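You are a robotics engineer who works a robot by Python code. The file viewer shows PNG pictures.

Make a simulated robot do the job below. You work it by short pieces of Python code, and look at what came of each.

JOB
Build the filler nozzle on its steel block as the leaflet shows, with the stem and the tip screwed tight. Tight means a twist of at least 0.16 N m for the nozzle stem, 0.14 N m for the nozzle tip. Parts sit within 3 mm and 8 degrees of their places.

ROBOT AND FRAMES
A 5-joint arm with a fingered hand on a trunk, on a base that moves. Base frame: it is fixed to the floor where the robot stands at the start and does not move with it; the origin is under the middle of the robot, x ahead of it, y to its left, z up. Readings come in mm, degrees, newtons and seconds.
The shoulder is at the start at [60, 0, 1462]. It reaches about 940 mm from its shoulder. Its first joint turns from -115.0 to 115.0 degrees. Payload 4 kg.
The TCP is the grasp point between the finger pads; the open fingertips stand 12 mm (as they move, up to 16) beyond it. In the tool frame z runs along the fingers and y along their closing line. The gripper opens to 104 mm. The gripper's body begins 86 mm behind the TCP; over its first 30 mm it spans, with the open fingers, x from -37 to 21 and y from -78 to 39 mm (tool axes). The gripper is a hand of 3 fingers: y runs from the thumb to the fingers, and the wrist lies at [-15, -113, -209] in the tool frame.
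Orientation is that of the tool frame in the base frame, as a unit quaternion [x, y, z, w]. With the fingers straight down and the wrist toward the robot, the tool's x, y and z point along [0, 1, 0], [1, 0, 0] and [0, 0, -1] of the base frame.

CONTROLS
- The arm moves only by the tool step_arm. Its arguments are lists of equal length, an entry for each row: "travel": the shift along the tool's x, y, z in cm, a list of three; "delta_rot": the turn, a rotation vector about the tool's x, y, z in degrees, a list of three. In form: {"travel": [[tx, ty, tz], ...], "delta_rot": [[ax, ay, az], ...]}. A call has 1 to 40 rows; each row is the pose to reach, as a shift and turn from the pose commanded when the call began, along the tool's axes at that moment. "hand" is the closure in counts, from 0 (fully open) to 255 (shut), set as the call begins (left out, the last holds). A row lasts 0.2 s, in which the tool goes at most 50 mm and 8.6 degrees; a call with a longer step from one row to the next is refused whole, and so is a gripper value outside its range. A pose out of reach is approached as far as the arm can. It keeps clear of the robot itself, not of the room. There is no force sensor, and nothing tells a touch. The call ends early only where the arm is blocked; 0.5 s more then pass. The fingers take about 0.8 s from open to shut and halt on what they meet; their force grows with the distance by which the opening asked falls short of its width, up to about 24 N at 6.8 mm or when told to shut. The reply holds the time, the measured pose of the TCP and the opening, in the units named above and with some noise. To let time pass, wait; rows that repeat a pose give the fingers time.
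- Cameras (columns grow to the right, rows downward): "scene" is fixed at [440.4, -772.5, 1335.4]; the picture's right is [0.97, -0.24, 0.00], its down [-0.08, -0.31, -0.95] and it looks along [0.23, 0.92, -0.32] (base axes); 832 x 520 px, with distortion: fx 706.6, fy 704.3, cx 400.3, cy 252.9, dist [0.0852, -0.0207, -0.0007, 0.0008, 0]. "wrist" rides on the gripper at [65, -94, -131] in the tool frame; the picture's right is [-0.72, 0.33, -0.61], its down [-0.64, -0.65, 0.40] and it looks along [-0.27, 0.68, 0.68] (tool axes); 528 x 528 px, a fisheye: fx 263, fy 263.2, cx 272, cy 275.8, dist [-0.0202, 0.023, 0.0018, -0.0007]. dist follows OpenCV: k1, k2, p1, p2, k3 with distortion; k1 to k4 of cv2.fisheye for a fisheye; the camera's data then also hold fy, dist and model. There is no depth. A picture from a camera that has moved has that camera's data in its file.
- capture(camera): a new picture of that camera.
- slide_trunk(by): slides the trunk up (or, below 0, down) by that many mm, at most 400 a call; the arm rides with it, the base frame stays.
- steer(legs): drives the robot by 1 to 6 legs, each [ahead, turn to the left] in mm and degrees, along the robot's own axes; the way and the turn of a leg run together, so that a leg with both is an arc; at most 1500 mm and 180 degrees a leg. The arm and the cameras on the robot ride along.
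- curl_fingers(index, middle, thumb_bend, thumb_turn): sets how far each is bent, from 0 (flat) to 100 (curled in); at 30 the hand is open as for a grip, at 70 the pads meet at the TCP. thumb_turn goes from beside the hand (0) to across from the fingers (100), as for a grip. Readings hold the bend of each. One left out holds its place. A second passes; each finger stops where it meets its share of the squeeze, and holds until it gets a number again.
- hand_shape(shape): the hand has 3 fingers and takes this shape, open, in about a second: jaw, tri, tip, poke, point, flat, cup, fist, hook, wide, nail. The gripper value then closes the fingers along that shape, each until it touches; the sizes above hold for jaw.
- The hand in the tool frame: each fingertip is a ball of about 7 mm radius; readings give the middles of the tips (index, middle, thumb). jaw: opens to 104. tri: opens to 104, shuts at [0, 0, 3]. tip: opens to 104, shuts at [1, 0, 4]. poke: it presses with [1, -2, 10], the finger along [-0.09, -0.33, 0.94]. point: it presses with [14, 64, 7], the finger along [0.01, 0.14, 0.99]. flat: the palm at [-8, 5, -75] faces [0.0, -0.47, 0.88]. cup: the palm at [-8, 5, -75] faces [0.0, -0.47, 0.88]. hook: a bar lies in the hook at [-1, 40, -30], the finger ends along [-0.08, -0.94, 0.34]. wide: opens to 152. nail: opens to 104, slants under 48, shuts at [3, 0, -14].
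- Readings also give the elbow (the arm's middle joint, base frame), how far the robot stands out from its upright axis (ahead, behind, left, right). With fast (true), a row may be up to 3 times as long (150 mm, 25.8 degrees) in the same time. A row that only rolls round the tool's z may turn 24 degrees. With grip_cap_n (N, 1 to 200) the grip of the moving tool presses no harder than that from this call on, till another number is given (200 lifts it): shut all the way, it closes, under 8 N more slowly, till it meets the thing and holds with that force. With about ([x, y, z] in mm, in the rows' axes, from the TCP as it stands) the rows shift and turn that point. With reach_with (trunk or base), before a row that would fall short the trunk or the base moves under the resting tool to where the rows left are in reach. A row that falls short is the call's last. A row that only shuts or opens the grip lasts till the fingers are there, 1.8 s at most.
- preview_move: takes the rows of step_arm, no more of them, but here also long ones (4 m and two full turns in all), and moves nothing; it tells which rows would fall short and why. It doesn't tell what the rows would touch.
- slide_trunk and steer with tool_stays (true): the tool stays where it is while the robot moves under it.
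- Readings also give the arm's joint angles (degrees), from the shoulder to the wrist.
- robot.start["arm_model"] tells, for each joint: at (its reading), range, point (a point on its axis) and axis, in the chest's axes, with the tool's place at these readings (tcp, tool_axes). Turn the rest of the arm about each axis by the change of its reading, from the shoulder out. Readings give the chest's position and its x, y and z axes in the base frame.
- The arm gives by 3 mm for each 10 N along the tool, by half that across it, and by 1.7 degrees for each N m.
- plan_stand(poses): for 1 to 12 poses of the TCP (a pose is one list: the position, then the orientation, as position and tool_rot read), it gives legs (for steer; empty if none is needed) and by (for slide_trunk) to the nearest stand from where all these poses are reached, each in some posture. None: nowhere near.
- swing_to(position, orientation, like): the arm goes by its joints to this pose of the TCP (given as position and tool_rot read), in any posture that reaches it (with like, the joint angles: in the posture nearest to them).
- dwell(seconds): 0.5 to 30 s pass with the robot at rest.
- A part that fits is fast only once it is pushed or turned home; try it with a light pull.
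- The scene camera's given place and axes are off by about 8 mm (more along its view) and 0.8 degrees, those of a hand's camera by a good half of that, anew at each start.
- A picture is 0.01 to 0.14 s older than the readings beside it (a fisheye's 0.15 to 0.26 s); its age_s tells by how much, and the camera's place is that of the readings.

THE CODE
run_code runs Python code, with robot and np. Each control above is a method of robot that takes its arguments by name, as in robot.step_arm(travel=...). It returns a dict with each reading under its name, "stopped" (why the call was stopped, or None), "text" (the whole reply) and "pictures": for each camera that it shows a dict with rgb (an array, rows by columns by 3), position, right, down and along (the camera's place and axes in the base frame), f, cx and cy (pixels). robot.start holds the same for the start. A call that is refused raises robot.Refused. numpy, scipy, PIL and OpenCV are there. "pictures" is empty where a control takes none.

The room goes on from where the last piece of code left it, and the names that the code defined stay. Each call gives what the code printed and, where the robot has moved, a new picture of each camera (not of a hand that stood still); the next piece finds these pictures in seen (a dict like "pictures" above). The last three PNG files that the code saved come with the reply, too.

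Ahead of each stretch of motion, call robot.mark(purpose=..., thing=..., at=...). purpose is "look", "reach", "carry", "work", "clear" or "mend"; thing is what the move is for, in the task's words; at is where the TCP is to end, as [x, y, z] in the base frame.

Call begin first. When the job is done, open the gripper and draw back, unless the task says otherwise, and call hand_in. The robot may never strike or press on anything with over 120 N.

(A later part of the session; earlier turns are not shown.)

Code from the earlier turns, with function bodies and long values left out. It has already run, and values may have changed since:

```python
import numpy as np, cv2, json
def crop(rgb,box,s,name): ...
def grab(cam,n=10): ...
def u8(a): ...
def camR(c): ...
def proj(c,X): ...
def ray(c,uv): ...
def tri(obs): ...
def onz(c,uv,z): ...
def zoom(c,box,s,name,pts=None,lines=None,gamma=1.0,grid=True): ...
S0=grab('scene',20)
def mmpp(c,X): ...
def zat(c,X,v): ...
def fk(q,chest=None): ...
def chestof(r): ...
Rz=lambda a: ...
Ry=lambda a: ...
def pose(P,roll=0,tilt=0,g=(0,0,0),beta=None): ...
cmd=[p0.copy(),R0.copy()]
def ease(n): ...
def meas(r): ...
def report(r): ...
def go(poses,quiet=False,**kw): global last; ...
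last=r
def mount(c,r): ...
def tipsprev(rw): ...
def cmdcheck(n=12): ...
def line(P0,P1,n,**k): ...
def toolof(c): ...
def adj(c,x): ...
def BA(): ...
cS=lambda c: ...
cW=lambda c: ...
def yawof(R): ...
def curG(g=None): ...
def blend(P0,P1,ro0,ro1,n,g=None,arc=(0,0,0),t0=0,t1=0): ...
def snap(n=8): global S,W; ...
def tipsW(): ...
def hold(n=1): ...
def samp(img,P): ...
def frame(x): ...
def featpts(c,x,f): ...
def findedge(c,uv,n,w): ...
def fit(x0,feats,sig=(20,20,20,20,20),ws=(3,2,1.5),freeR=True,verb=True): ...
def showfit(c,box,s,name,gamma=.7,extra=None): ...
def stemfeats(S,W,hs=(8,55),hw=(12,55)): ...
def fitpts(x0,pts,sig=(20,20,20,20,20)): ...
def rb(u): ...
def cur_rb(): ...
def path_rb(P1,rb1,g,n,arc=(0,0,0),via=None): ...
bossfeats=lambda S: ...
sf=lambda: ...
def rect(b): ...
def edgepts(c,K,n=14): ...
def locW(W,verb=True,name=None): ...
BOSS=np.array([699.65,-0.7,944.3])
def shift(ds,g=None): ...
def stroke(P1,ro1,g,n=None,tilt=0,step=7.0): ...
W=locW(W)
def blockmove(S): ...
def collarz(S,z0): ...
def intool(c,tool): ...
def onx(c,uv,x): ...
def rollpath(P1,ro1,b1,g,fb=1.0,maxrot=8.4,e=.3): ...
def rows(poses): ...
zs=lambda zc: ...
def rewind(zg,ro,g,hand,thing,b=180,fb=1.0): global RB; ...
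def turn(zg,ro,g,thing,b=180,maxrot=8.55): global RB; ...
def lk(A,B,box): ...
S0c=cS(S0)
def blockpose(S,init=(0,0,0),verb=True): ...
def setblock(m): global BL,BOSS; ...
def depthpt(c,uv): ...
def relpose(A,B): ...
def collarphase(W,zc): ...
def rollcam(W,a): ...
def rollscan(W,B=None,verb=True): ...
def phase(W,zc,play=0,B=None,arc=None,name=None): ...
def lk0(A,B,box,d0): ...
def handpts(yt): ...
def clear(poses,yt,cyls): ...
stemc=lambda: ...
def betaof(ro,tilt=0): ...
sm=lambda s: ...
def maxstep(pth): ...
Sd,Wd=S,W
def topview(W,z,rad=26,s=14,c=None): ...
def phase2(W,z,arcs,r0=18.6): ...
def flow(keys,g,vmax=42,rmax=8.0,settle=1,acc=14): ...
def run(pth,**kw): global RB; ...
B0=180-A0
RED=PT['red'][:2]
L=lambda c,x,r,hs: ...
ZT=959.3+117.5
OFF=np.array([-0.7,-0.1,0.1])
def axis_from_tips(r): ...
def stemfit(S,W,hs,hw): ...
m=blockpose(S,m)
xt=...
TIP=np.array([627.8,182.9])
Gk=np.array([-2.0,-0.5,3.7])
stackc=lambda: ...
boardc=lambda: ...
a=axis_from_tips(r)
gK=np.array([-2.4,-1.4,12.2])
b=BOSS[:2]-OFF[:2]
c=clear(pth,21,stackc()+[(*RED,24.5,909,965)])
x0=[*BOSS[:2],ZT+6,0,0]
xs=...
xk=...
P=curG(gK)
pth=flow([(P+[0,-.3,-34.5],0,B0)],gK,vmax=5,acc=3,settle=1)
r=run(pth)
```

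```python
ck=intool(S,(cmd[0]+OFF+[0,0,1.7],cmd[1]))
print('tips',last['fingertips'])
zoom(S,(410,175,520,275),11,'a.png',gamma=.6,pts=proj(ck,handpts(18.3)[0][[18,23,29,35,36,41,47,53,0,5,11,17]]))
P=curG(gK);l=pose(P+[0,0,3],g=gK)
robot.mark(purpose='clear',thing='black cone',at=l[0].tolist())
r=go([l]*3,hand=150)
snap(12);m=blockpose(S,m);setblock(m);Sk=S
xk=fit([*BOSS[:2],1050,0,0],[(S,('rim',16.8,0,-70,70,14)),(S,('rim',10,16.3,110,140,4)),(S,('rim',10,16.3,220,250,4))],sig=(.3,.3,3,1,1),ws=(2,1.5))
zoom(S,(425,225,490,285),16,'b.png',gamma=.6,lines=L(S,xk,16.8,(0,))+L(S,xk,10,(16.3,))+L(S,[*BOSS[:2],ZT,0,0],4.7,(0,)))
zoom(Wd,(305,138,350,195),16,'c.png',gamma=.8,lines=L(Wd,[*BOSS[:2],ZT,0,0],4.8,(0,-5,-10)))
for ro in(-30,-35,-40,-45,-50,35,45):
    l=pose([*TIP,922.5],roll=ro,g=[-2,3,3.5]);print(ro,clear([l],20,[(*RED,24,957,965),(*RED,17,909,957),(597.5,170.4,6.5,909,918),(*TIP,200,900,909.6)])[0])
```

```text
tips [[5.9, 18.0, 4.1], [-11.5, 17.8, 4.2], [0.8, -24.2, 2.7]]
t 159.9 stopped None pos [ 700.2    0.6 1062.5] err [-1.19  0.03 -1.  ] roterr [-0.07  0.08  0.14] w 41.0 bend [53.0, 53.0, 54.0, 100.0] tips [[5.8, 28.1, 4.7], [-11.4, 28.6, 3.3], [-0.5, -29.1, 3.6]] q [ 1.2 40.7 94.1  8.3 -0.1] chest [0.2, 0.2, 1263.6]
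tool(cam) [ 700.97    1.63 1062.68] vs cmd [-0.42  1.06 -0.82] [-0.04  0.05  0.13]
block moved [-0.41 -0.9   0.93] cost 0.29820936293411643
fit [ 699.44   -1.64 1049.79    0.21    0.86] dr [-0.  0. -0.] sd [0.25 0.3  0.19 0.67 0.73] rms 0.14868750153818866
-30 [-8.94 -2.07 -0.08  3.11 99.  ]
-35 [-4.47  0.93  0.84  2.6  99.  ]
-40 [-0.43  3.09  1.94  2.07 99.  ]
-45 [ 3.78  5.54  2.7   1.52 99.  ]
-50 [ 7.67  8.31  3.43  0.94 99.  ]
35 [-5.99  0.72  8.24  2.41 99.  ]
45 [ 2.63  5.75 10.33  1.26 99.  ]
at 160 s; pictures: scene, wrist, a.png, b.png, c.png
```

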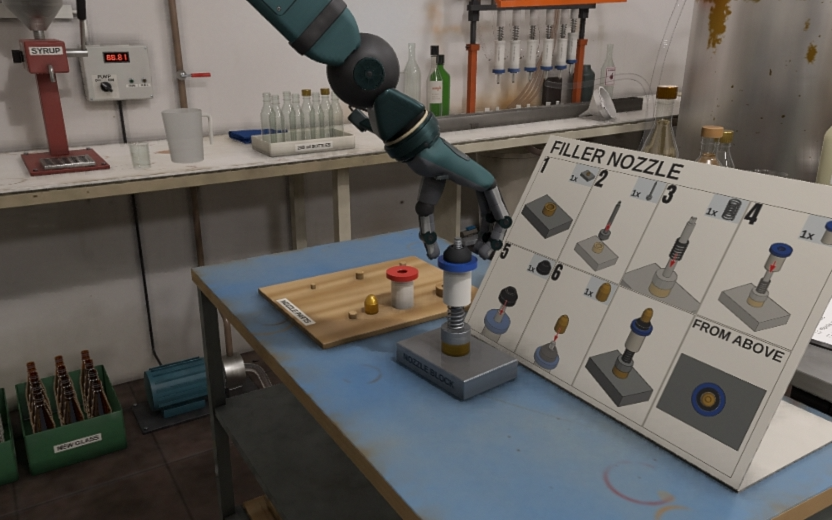

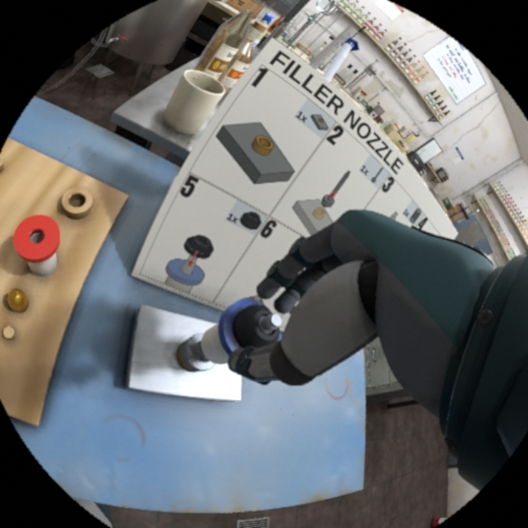

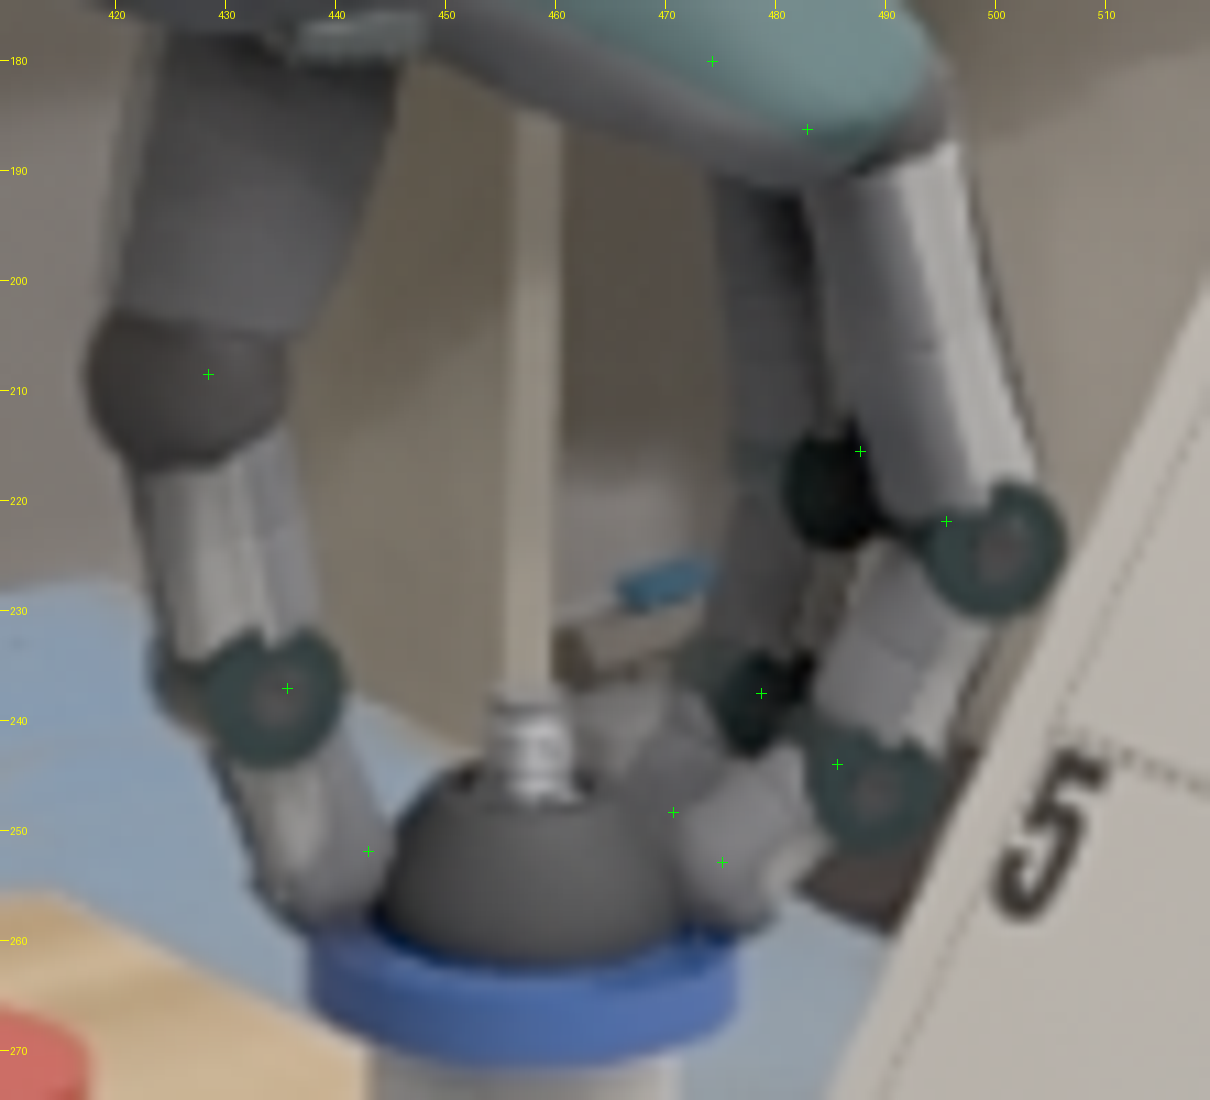

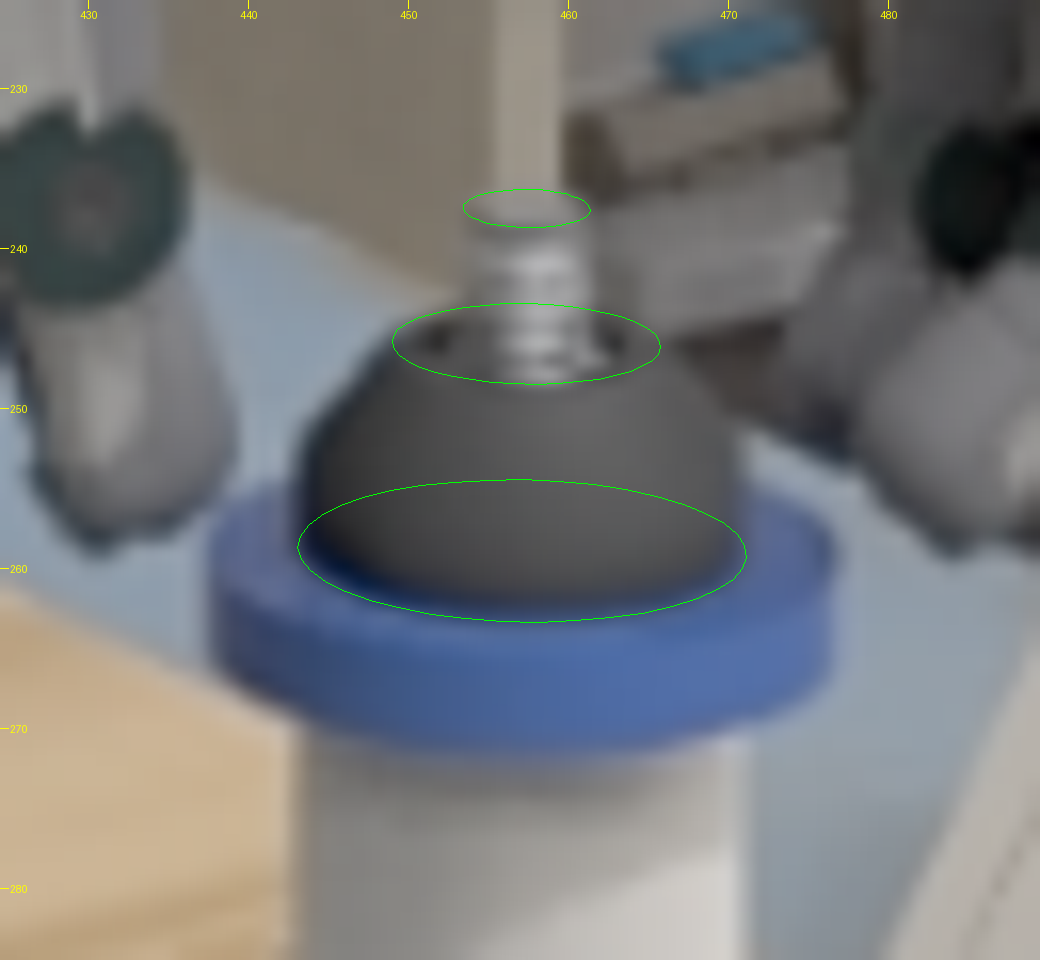

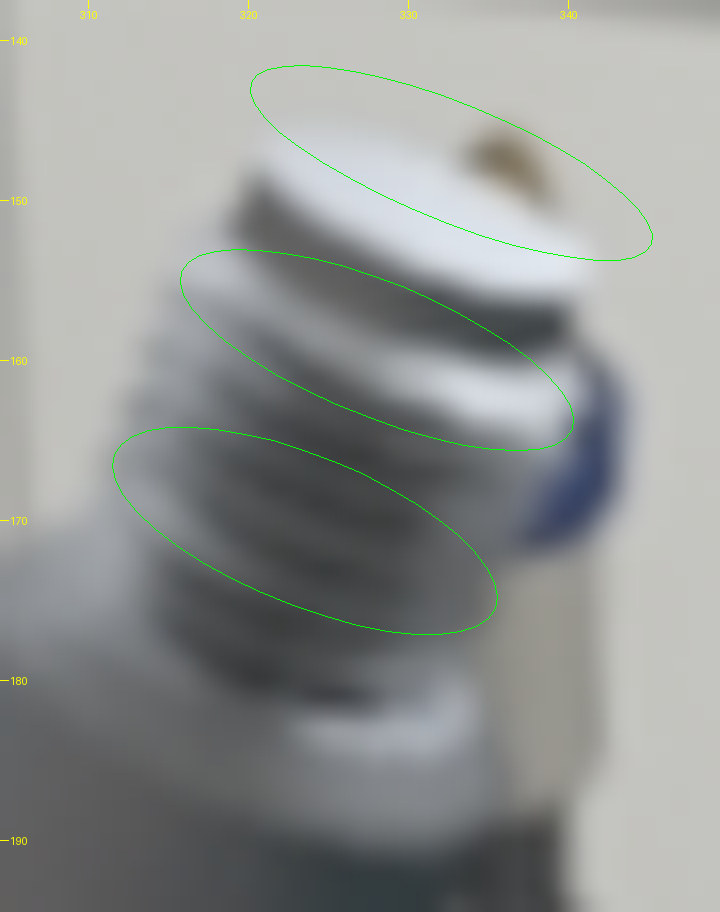

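```python
stackc=lambda:[(*BOSS[:2],5,1060,1077),(*BOSS[:2],11,1050,1066),(*BOSS[:2],14,1050,1062),(*BOSS[:2],17,995,1058),(*BOSS[:2],24,1041,1050)]
boardc=lambda:[(*RED,24,957,965),(*RED,17,909,957),(597.5,170.4,6.5,909,918),(*TIP,250,900,909.6)]
tipc=lambda c,z:[(*c,10.2,z,z+17),(*c,9,z,z+22),(*c,7,z,z+25.5),(*c,4.5,z,z+28.5)]
Gt=np.array([-2.0,2.2,3.5]);roT=-48;bT=betaof(roT);RB=[0,B0]
PT_=np.r_[TIP,923.0]-OFF;zT=pose(PT_,roll=roT,g=Gt)[1][:,2];print(zT)
b=BOSS[:2]-OFF[:2]
pth=flow([([b[0],b[1]+3,1082],0,B0),([685,50,1092],-8,betaof(-8)),([620,185,1025],-40,betaof(-40)),(PT_-75*zT,roT,bT)],Gt,rmax=6.8)
c=clear(pth,28.5,stackc()+boardc());print(len(pth),maxstep(pth),c.min(0));assert c.min()>2.5
robot.mark(purpose='reach',thing='nozzle tip',at=PT_.tolist())
r=run(pth)
snap(12)
xt=fit([*TIP,909.5,0,0],[(S0c,('side',10.2,2,13,6,(1,-1))),(W,('side',10.2,2,13,6,(1,-1))),(W,('rim',10.2,0,-70,70,10))],sig=(3,3,.5,.01,.01),ws=(3,1.5))
zoom(W,(150,270,310,400),8,'b.png',gamma=.7,lines=L(W,xt,10.2,(0,15))+L(W,[*RED,965,0,0],24,(0,)))
pa=flow([(PT_-20*zT,roT,bT),(PT_,roT,bT)],Gt,vmax=12,acc=5)
print(clear(pa,21,boardc()+tipc(TIP,909.5)).round(1).T)
```

```text
[ 0.46 -0.31 -0.83]
13 (np.float64(9.339735011097316), np.float64(34.74233385413599)) [14.36 10.63  9.74 10.31 14.92 45.16 55.56 61.66 63.92 99.  ]
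Traceback (most recent call last):
  File "code64", line 11, in <module>
    r=run(pth)
  File "code45", line 19, in run
    r=go(pth,**kw);RB=list(flow.rb);return r
  File "code6", line 9, in go
    r=robot.step_arm(**rows(poses),**kw); last=r
Refused: row 4 steps farther than a row can; nothing moved
at 160 s; pictures: scene, wrist
```

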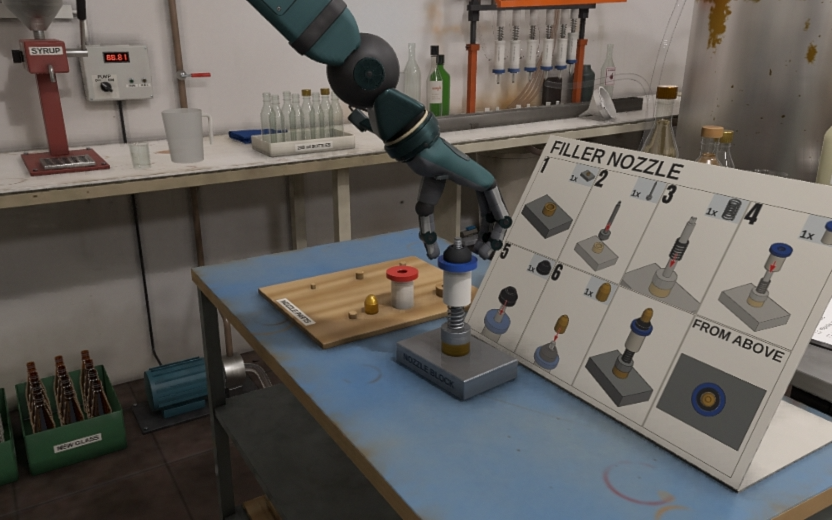

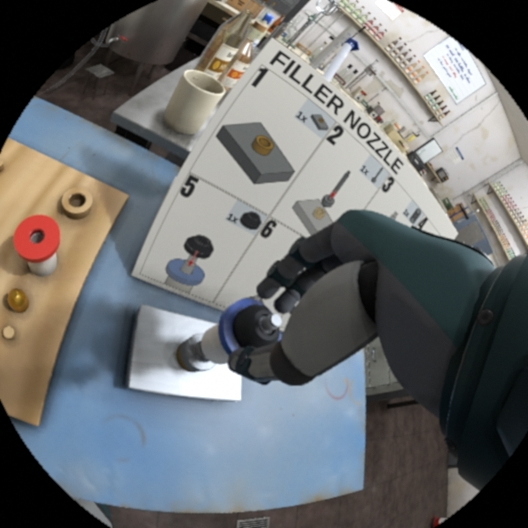

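```python
pth=flow([([b[0],b[1]+3,1082],0,B0),([685,50,1092],-8,betaof(-8)),([620,185,1025],-40,betaof(-40)),(PT_-75*zT,roT,bT)],Gt,rmax=5.6)
c=clear(pth,28.5,stackc()+boardc());print(len(pth),maxstep(pth),c.min(0));assert c.min()>2.5
r=run(pth)
snap(12)
xt=fit([*TIP,909.5,0,0],[(S0c,('side',10.2,2,13,6,(1,-1))),(W,('side',10.2,2,13,6,(1,-1))),(W,('rim',10.2,0,-70,70,10))],sig=(3,3,.5,.01,.01),ws=(3,1.5))
zoom(W,(150,270,310,400),8,'b.png',gamma=.7,lines=L(W,xt,10.2,(0,15))+L(W,[*RED,965,0,0],24,(0,)))
pa=flow([(PT_-20*zT,roT,bT),(PT_,roT,bT)],Gt,vmax=12,acc=5)
print(clear(pa,21,boardc()+tipc(TIP,909.5)).round(1).T)
```

```text
14 (np.float64(8.073691911455363), np.float64(31.046238820389917)) [14.67 11.07 10.36 11.06 15.74 45.2  55.57 61.66 63.92 99.  ]
t 162.7 stopped None pos [590.3 205.7 987. ] err [ 0.57 -0.59 -0.04] roterr [ 0.22 -0.08 -0.05] w 40.7 bend [54.0, 53.0, 54.0, 100.0] tips [[5.8, 28.1, 4.7], [-11.2, 27.6, 4.2], [0.7, -30.5, 3.4]] q [-22.9  42.5 117.4 -28.4 -47.9] chest [0.2, 0.4, 1263.6]
tool(cam) [588.36 207.18 987.76] vs cmd [-1.37  0.9   0.72] [ 0.19 -0.18  0.05]
fit [628.32 184.76 906.73  -0.     0.  ] dr [-0.16 -0.06  0.  ] sd [0.17 0.08 0.26 0.01 0.01] rms 0.3301830465949942
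[[42.7 35.1 27.2 20.4 14.   8.3  6.5  5.6  5.3  5.3]
 [52.6 44.5 35.7 28.1 21.2 15.  10.6  7.5  6.   6. ]
 [57.1 48.4 38.4 29.  19.7 11.1  5.9  4.4  3.8  3.8]
 [59.7 51.9 42.6 33.3 24.1 15.3  8.6  4.   1.6  1.6]
 [56.8 47.6 36.9 26.5 16.6  8.7  5.1  3.7  3.2  3.2]
 [53.8 44.7 34.2 24.2 15.1  7.5  4.1  4.3  4.4  4.4]
 [52.3 43.4 32.9 22.9 13.7  7.1  5.6  6.3  6.4  6.4]
 [51.2 42.3 31.9 22.1 13.5  8.3  8.1  8.8  8.9  8.9]
 [99.  99.  99.  99.  99.  99.  99.  99.  99.  99. ]]
at 163 s; pictures: scene, wrist, b.png
```

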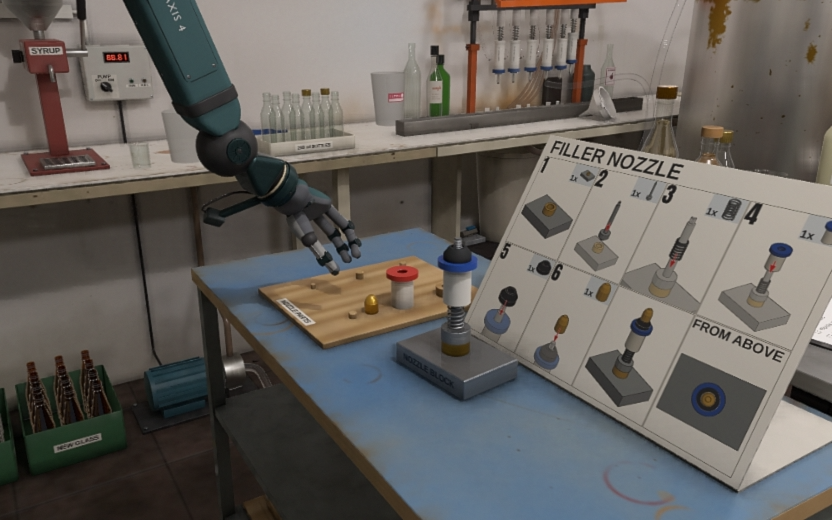

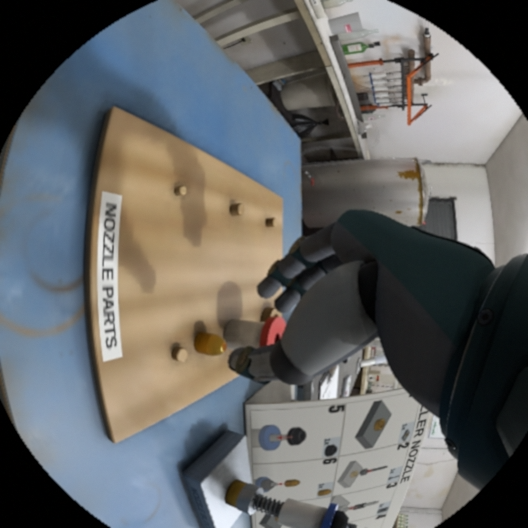

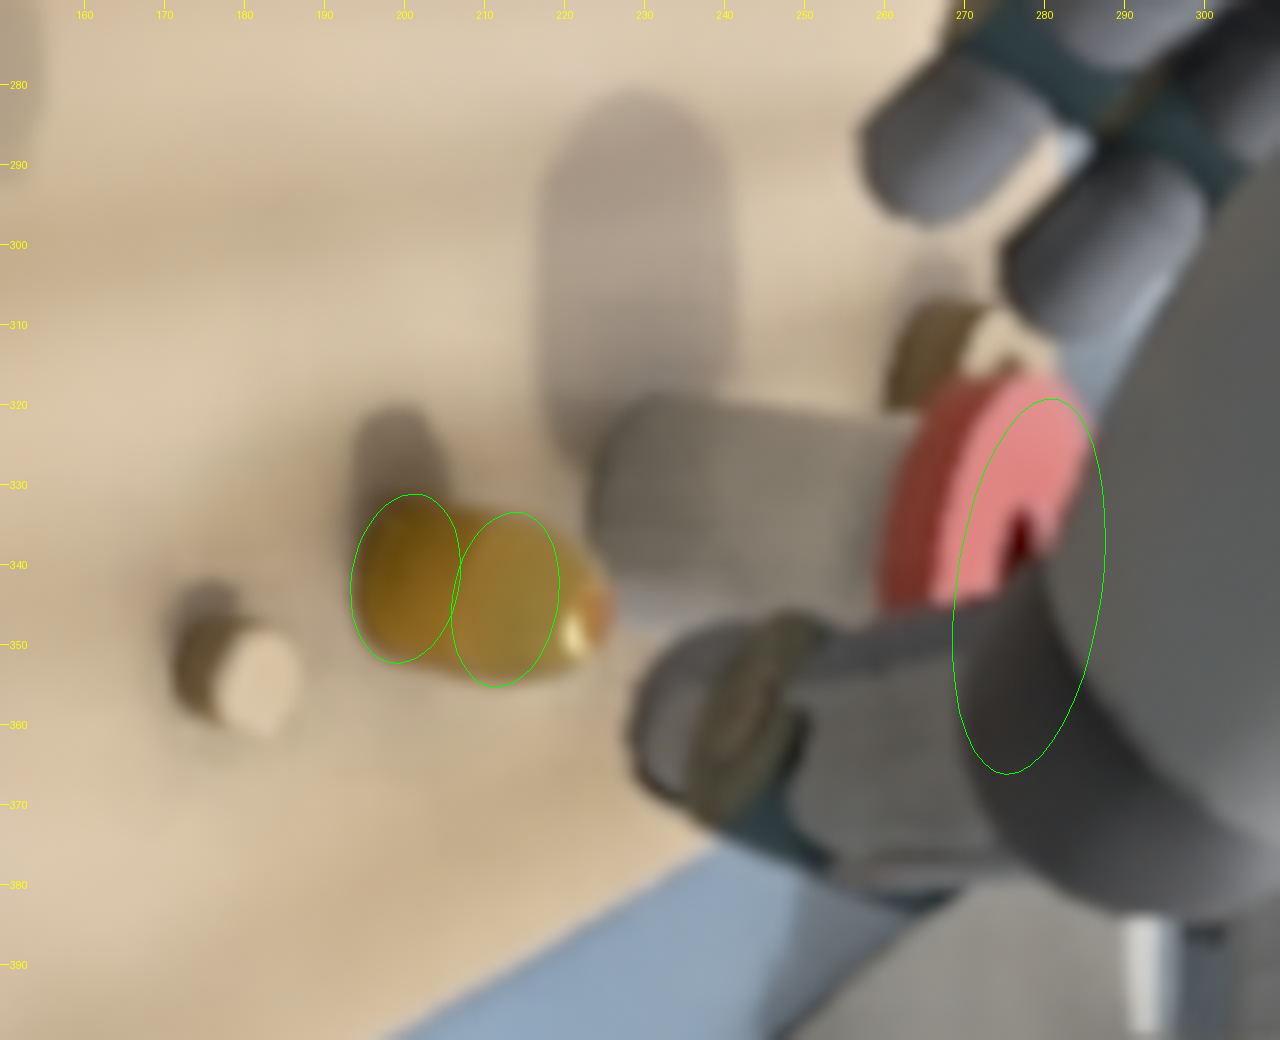

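```python
pa=flow([(PT_-20*zT,roT,bT),(PT_,roT,bT)],Gt,vmax=12,acc=4,settle=2)
r=run(pa,hand=184)
snap(12);print(tipsW()-np.r_[TIP,909.5])
x0=[*TIP,909.5,0,0]
zoom(S,(330,250,425,325),13,'a.png',gamma=.7,pts=proj(S,tipsW()),lines=L(S,x0,10.2,(0,15)));zoom(W,(200,270,320,390),9,'b.png',gamma=.7,pts=proj(W,tipsW()),lines=L(W,x0,10.2,(0,15)))
print(lk(S0,S,(396,285,416,312)))
```

```text
t 165.5 stopped None pos [624.5 184.6 926.3] err [0.22 1.4  1.6 ] roterr [-0.07 -0.12  0.13] w 28.7 bend [59.0, 59.0, 59.0, 100.0] tips [[6.1, 20.5, 4.6], [-10.7, 22.0, 2.4], [-0.1, -22.6, 2.6]] q [-19.6  53.8 108.4 -30.7 -48.2] chest [-0.1, 0.2, 1263.6]
tool(cam) [623.43 184.76 926.21] vs cmd [-0.85  1.56  1.51] [ 0.05 -0.1   0.23]
[[  4.96  20.3    9.52]
 [ 16.36  14.44  20.7 ]
 [-15.68 -17.76  14.56]]
[0.57 0.04]
at 166 s; pictures: scene, wrist, a.png, b.png
```

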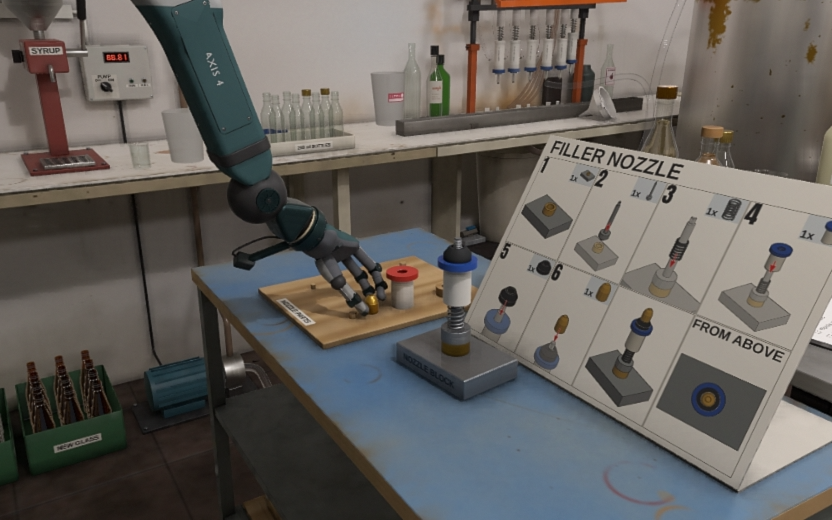

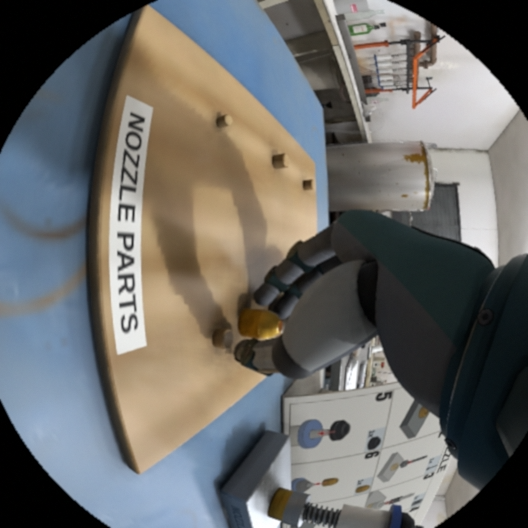

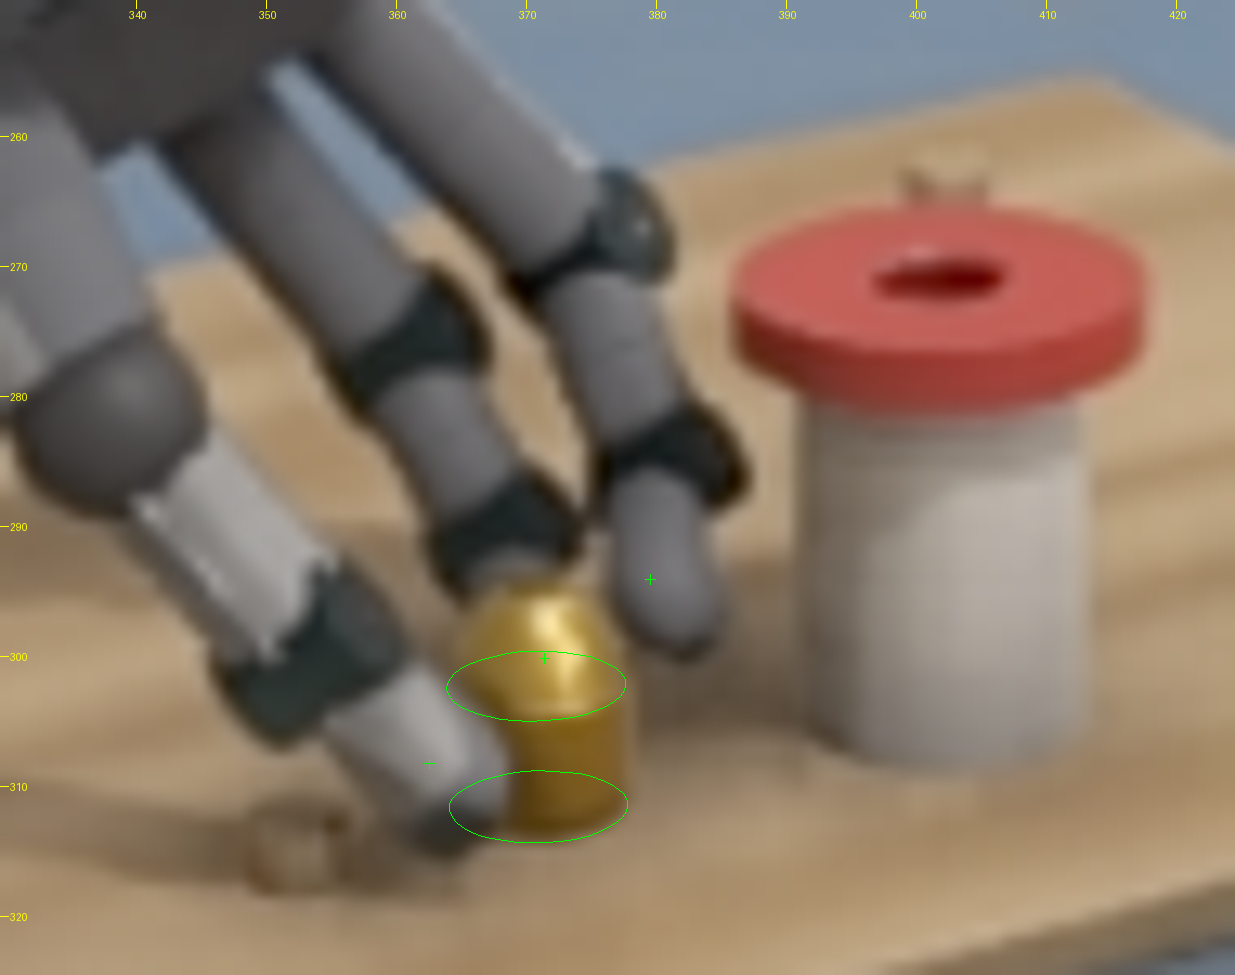

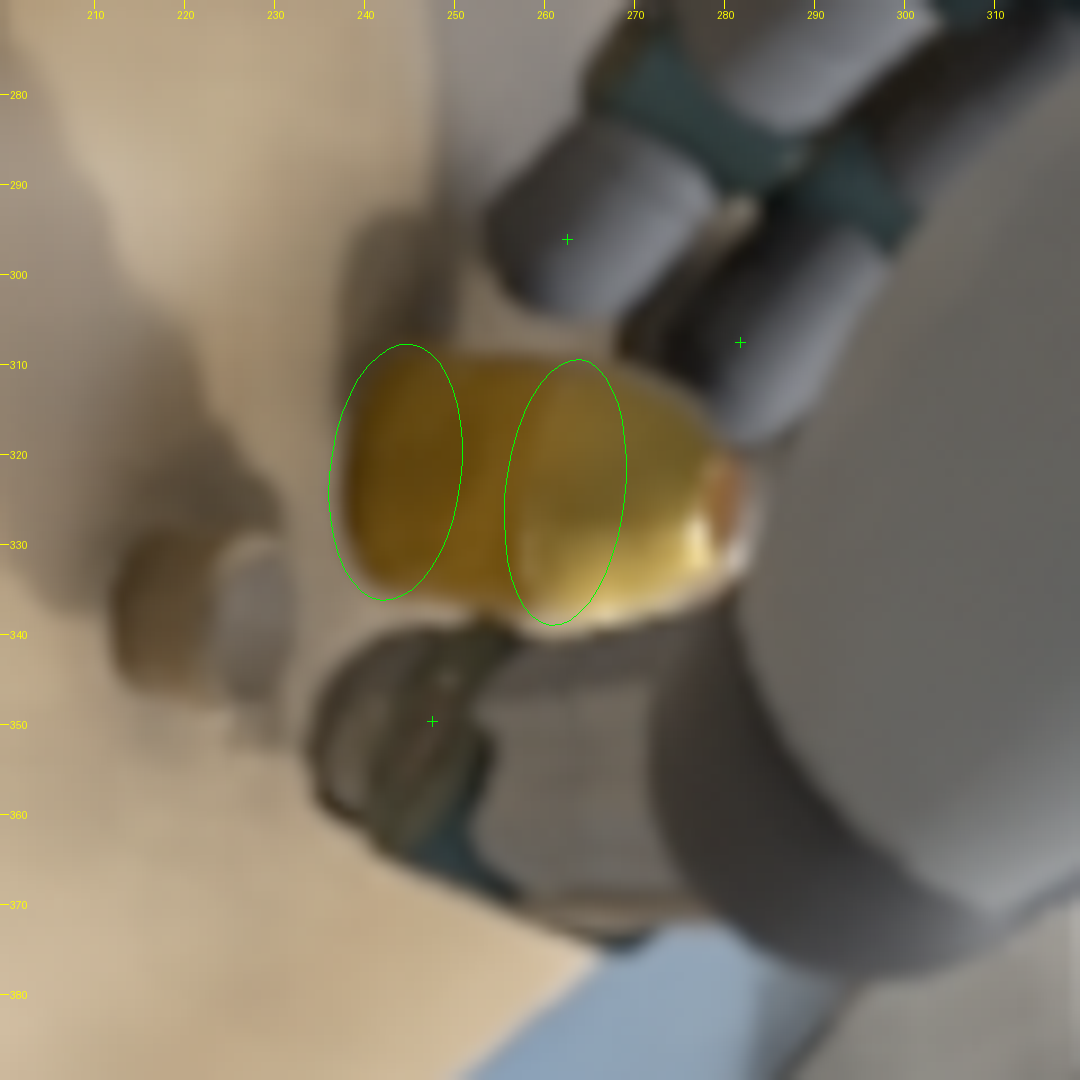

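```python
P=curG(Gt);l=pose(P+[1.1,-1.0,0],roll=roT,beta=bT,g=Gt)
r=go([l]*5,hand=255,grip_cap_n=8)
snap(12);print(tipsW()-np.r_[TIP,909.5])
zoom(S,(340,270,400,325),16,'a.png',gamma=.7,pts=proj(S,tipsW()),lines=L(S,x0,10.2,(0,15)));zoom(W,(220,280,300,370),11,'b.png',gamma=.7,pts=proj(W,tipsW()),lines=L(W,x0,10.2,(0,15)))
```

```text
t 166.9 stopped None pos [625.5 183.6 925.6] err [0.12 1.39 0.9 ] roterr [-0.14 -0.22  0.37] w 12.2 bend [63.0, 64.0, 66.0, 100.0] tips [[6.0, 15.5, 4.0], [-11.5, 14.1, 4.3], [0.1, -13.8, 3.7]] q [-19.5  53.8 108.2 -30.6 -48.2] chest [-0.1, 0.3, 1263.6]
tool(cam) [625.32 183.98 925.67] vs cmd [-0.06  1.77  0.98] [ 0.   -0.09  0.31]
[[  3.87  15.49   9.52]
 [ 15.3    6.13  19.02]
 [ -8.52 -11.48  13.03]]
at 167 s; pictures: scene, wrist, a.png, b.png
```

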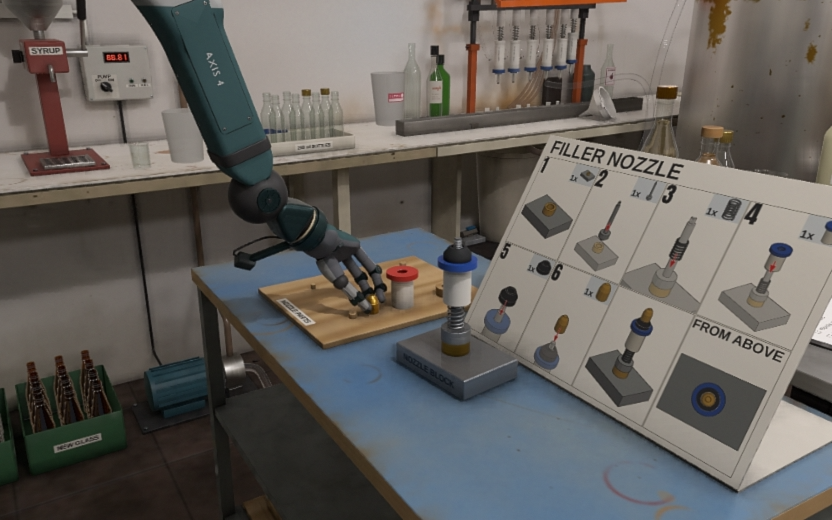

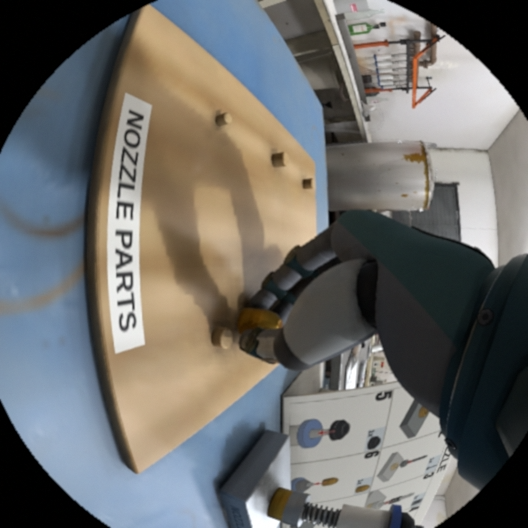

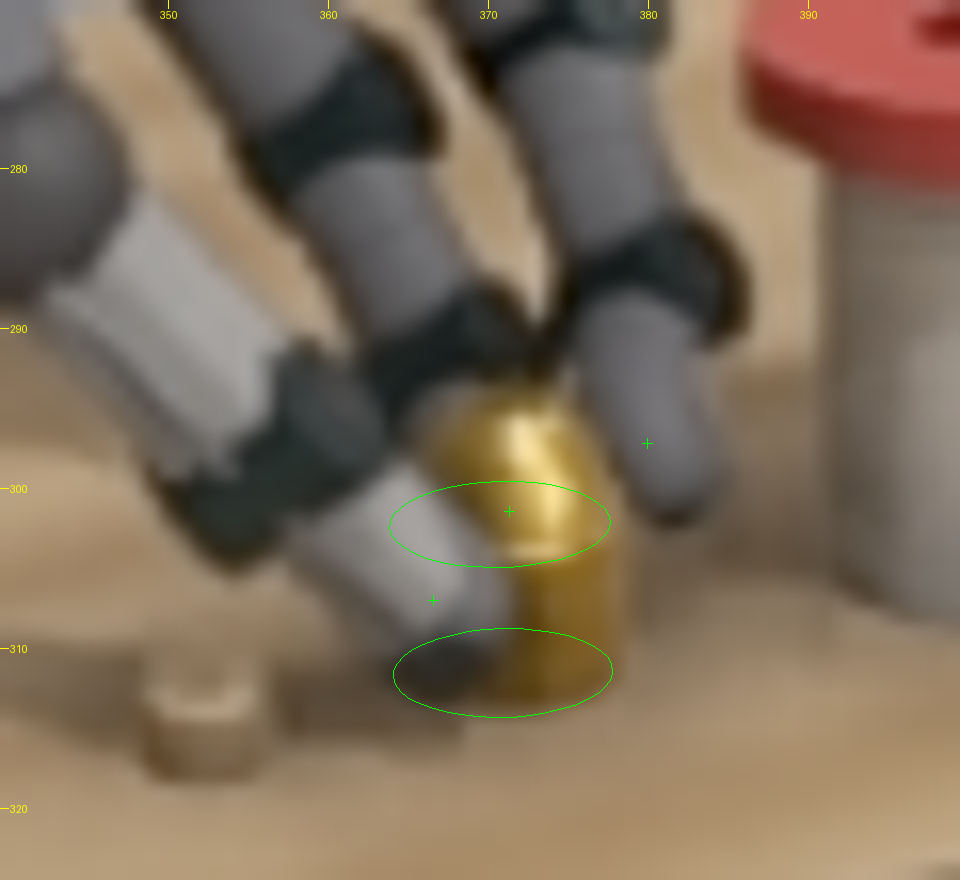

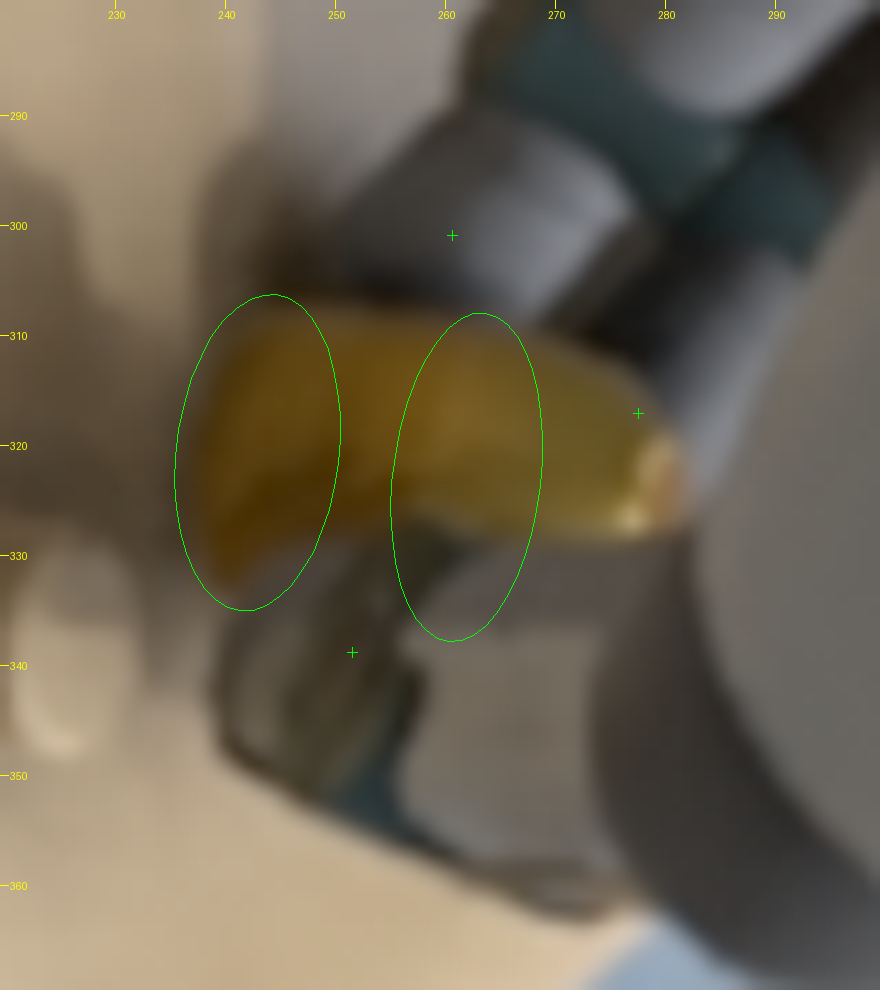

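```python
Wt0=W
P=curG(Gt);RB=[roT,bT]
pth=flow([(P+[-1.5,1,8],roT,bT),(P+[-14,8,45],roT,bT)],Gt,vmax=14,acc=5,settle=2)
print(clear(pth,15,boardc()).min(0))
robot.mark(purpose='carry',thing='nozzle tip',at=pth[-1][0].tolist())
r=run(pth)
snap(12)
x0=[TIP[0]-13,TIP[1]+8,954.5,0,0]
zoom(S,(330,240,390,295),16,'a.png',gamma=.7,pts=proj(S,tipsW()),lines=L(S,x0,10.2,(0,15)));zoom(W,(220,280,300,370),11,'b.png',gamma=.7,pts=proj(W,tipsW()),lines=L(W,x0,10.2,(0,15)))
```

```text
[ 3.06  7.35  8.79  6.08 99.  ]
t 168.8 stopped None pos [609.8 190.5 968.2] err [-1.58  0.38 -1.5 ] roterr [ 0.07  0.02 -0.05] w 13.0 bend [64.0, 65.0, 65.0, 100.0] tips [[6.0, 15.5, 4.0], [-11.5, 14.1, 4.3], [-0.3, -14.4, 2.9]] q [-20.6  46.2 113.4 -28.  -47.9] chest [0.2, 0.3, 1263.6]
tool(cam) [611.02 190.58 969.12] vs cmd [-0.35  0.46 -0.58] [ 0.12  0.05 -0.03]
at 169 s; pictures: scene, wrist, a.png, b.png
```

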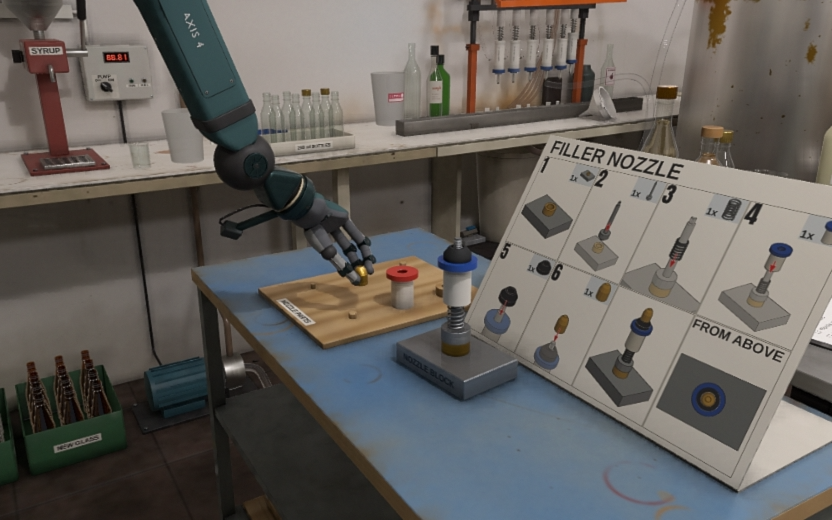

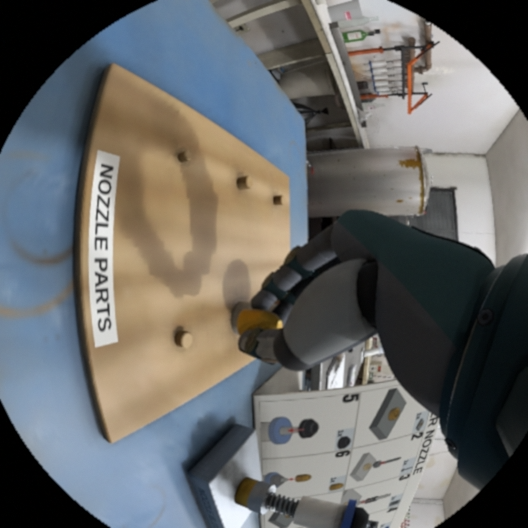

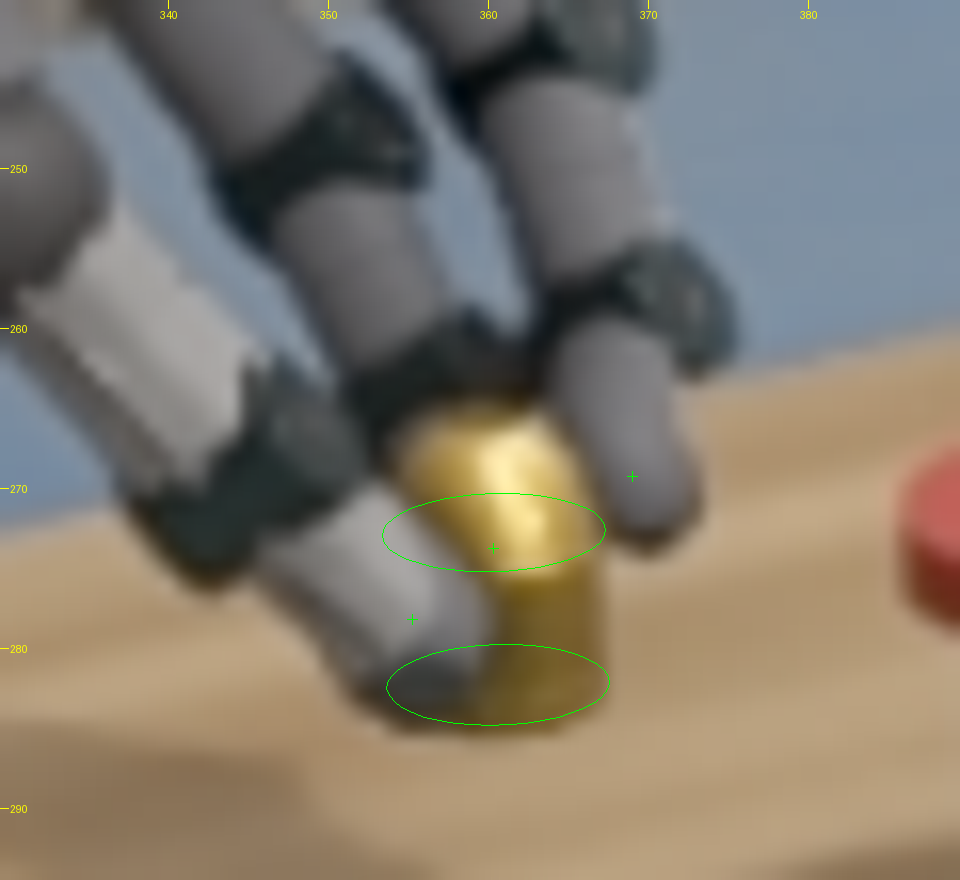

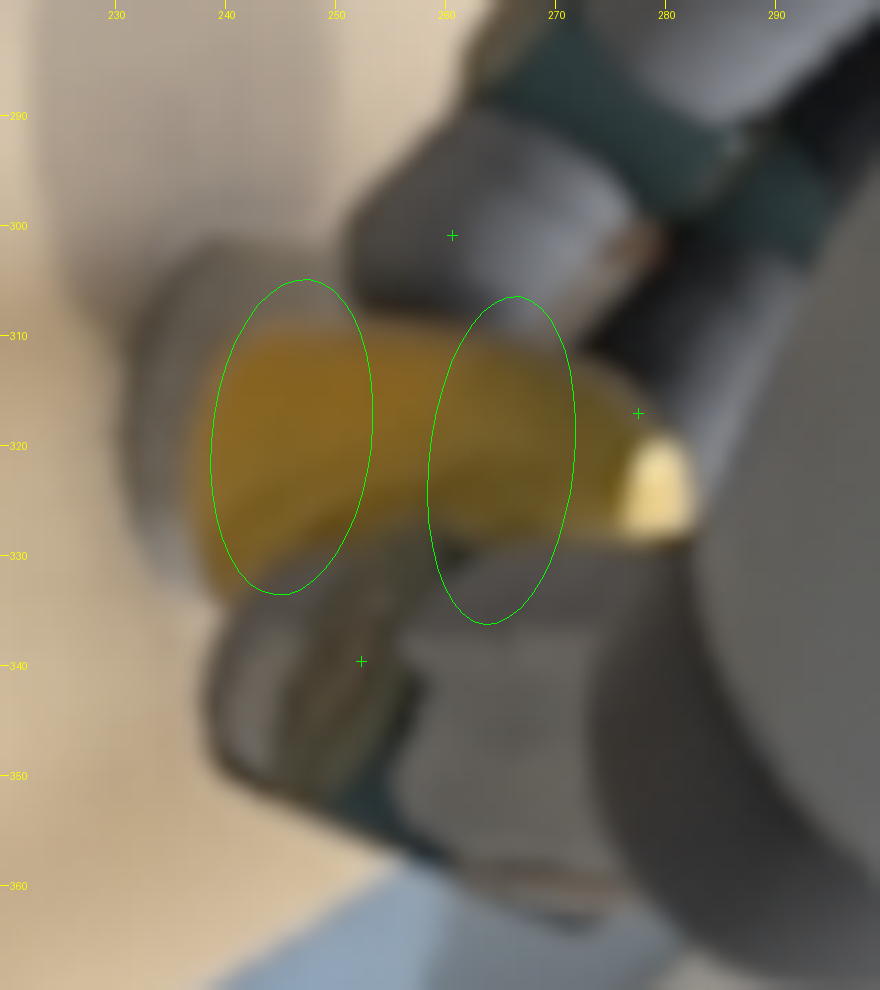

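```python
gT=cmd[1].T@np.array([3.3,-1.5,-15.8]);print(gT)
b=BOSS[:2]-OFF[:2];ZT=1076.4
pth=flow([([635,140,1040],roT,bT),([680,38,1095],roT,bT),([*b,ZT+6],roT,bT)],gT,rmax=6.8,acc=9,settle=2)
c=clear(pth,15,stackc()+boardc());print(len(pth),maxstep(pth),c.min(0),[np.round(p+R@gT).tolist() for p,R in pth]);assert c.min()>4
robot.mark(purpose='carry',thing='nozzle tip',at=(pth[-1][0]-[0,0,8]).tolist())
r=run(pth)
snap(16)
x0=[*BOSS[:2],ZT+6,0,0];xst=[*BOSS[:2],ZT,0,0]
zoom(S,(425,195,495,275),14,'a.png',gamma=.7,lines=L(S,x0,10.2,(0,15))+L(S,xst,4.5,(0,)));zoom(W,(180,280,300,370),10,'b.png',gamma=.7,lines=L(W,x0,10.2,(0,15))+L(W,xst,4.5,(0,))+L(W,xst,24,(-26.6,)))
```

```text
[ 5.8   0.54 15.13]
14 (np.float64(2.9579432228120948), np.float64(40.83192728373966)) [11.64 19.26 22.78 26.68 34.68 22.34 32.68 50.42 54.75 99.  ] [[616.0, 186.0, 962.0], [618.0, 180.0, 978.0], [623.0, 169.0, 1002.0], [631.0, 149.0, 1030.0], [643.0, 121.0, 1057.0], [656.0, 92.0, 1076.0], [667.0, 66.0, 1089.0], [678.0, 43.0, 1095.0], [687.0, 24.0, 1093.0], [694.0, 11.0, 1089.0], [698.0, 2.0, 1085.0], [700.0, -2.0, 1082.0], [700.0, -2.0, 1082.0], [700.0, -2.0, 1082.0]]
t 171.7 stopped None pos [ 696.2    2.7 1098.4] err [-1.11  1.71  0.2 ] roterr [-0.03 -0.1   0.11] w 14.0 bend [64.0, 65.0, 64.0, 100.0] tips [[6.0, 15.5, 4.0], [-11.5, 14.1, 4.3], [-0.3, -14.4, 2.9]] q [ -1.6  34.3 104.6  -7.4 -48.1] chest [0.1, 0.2, 1263.6]
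tool(cam) [ 697.18    1.6  1099.88] vs cmd [-0.13  0.6   1.68] [-0.05 -0.12  0.13]
at 172 s; pictures: scene, wrist, a.png, b.png
```

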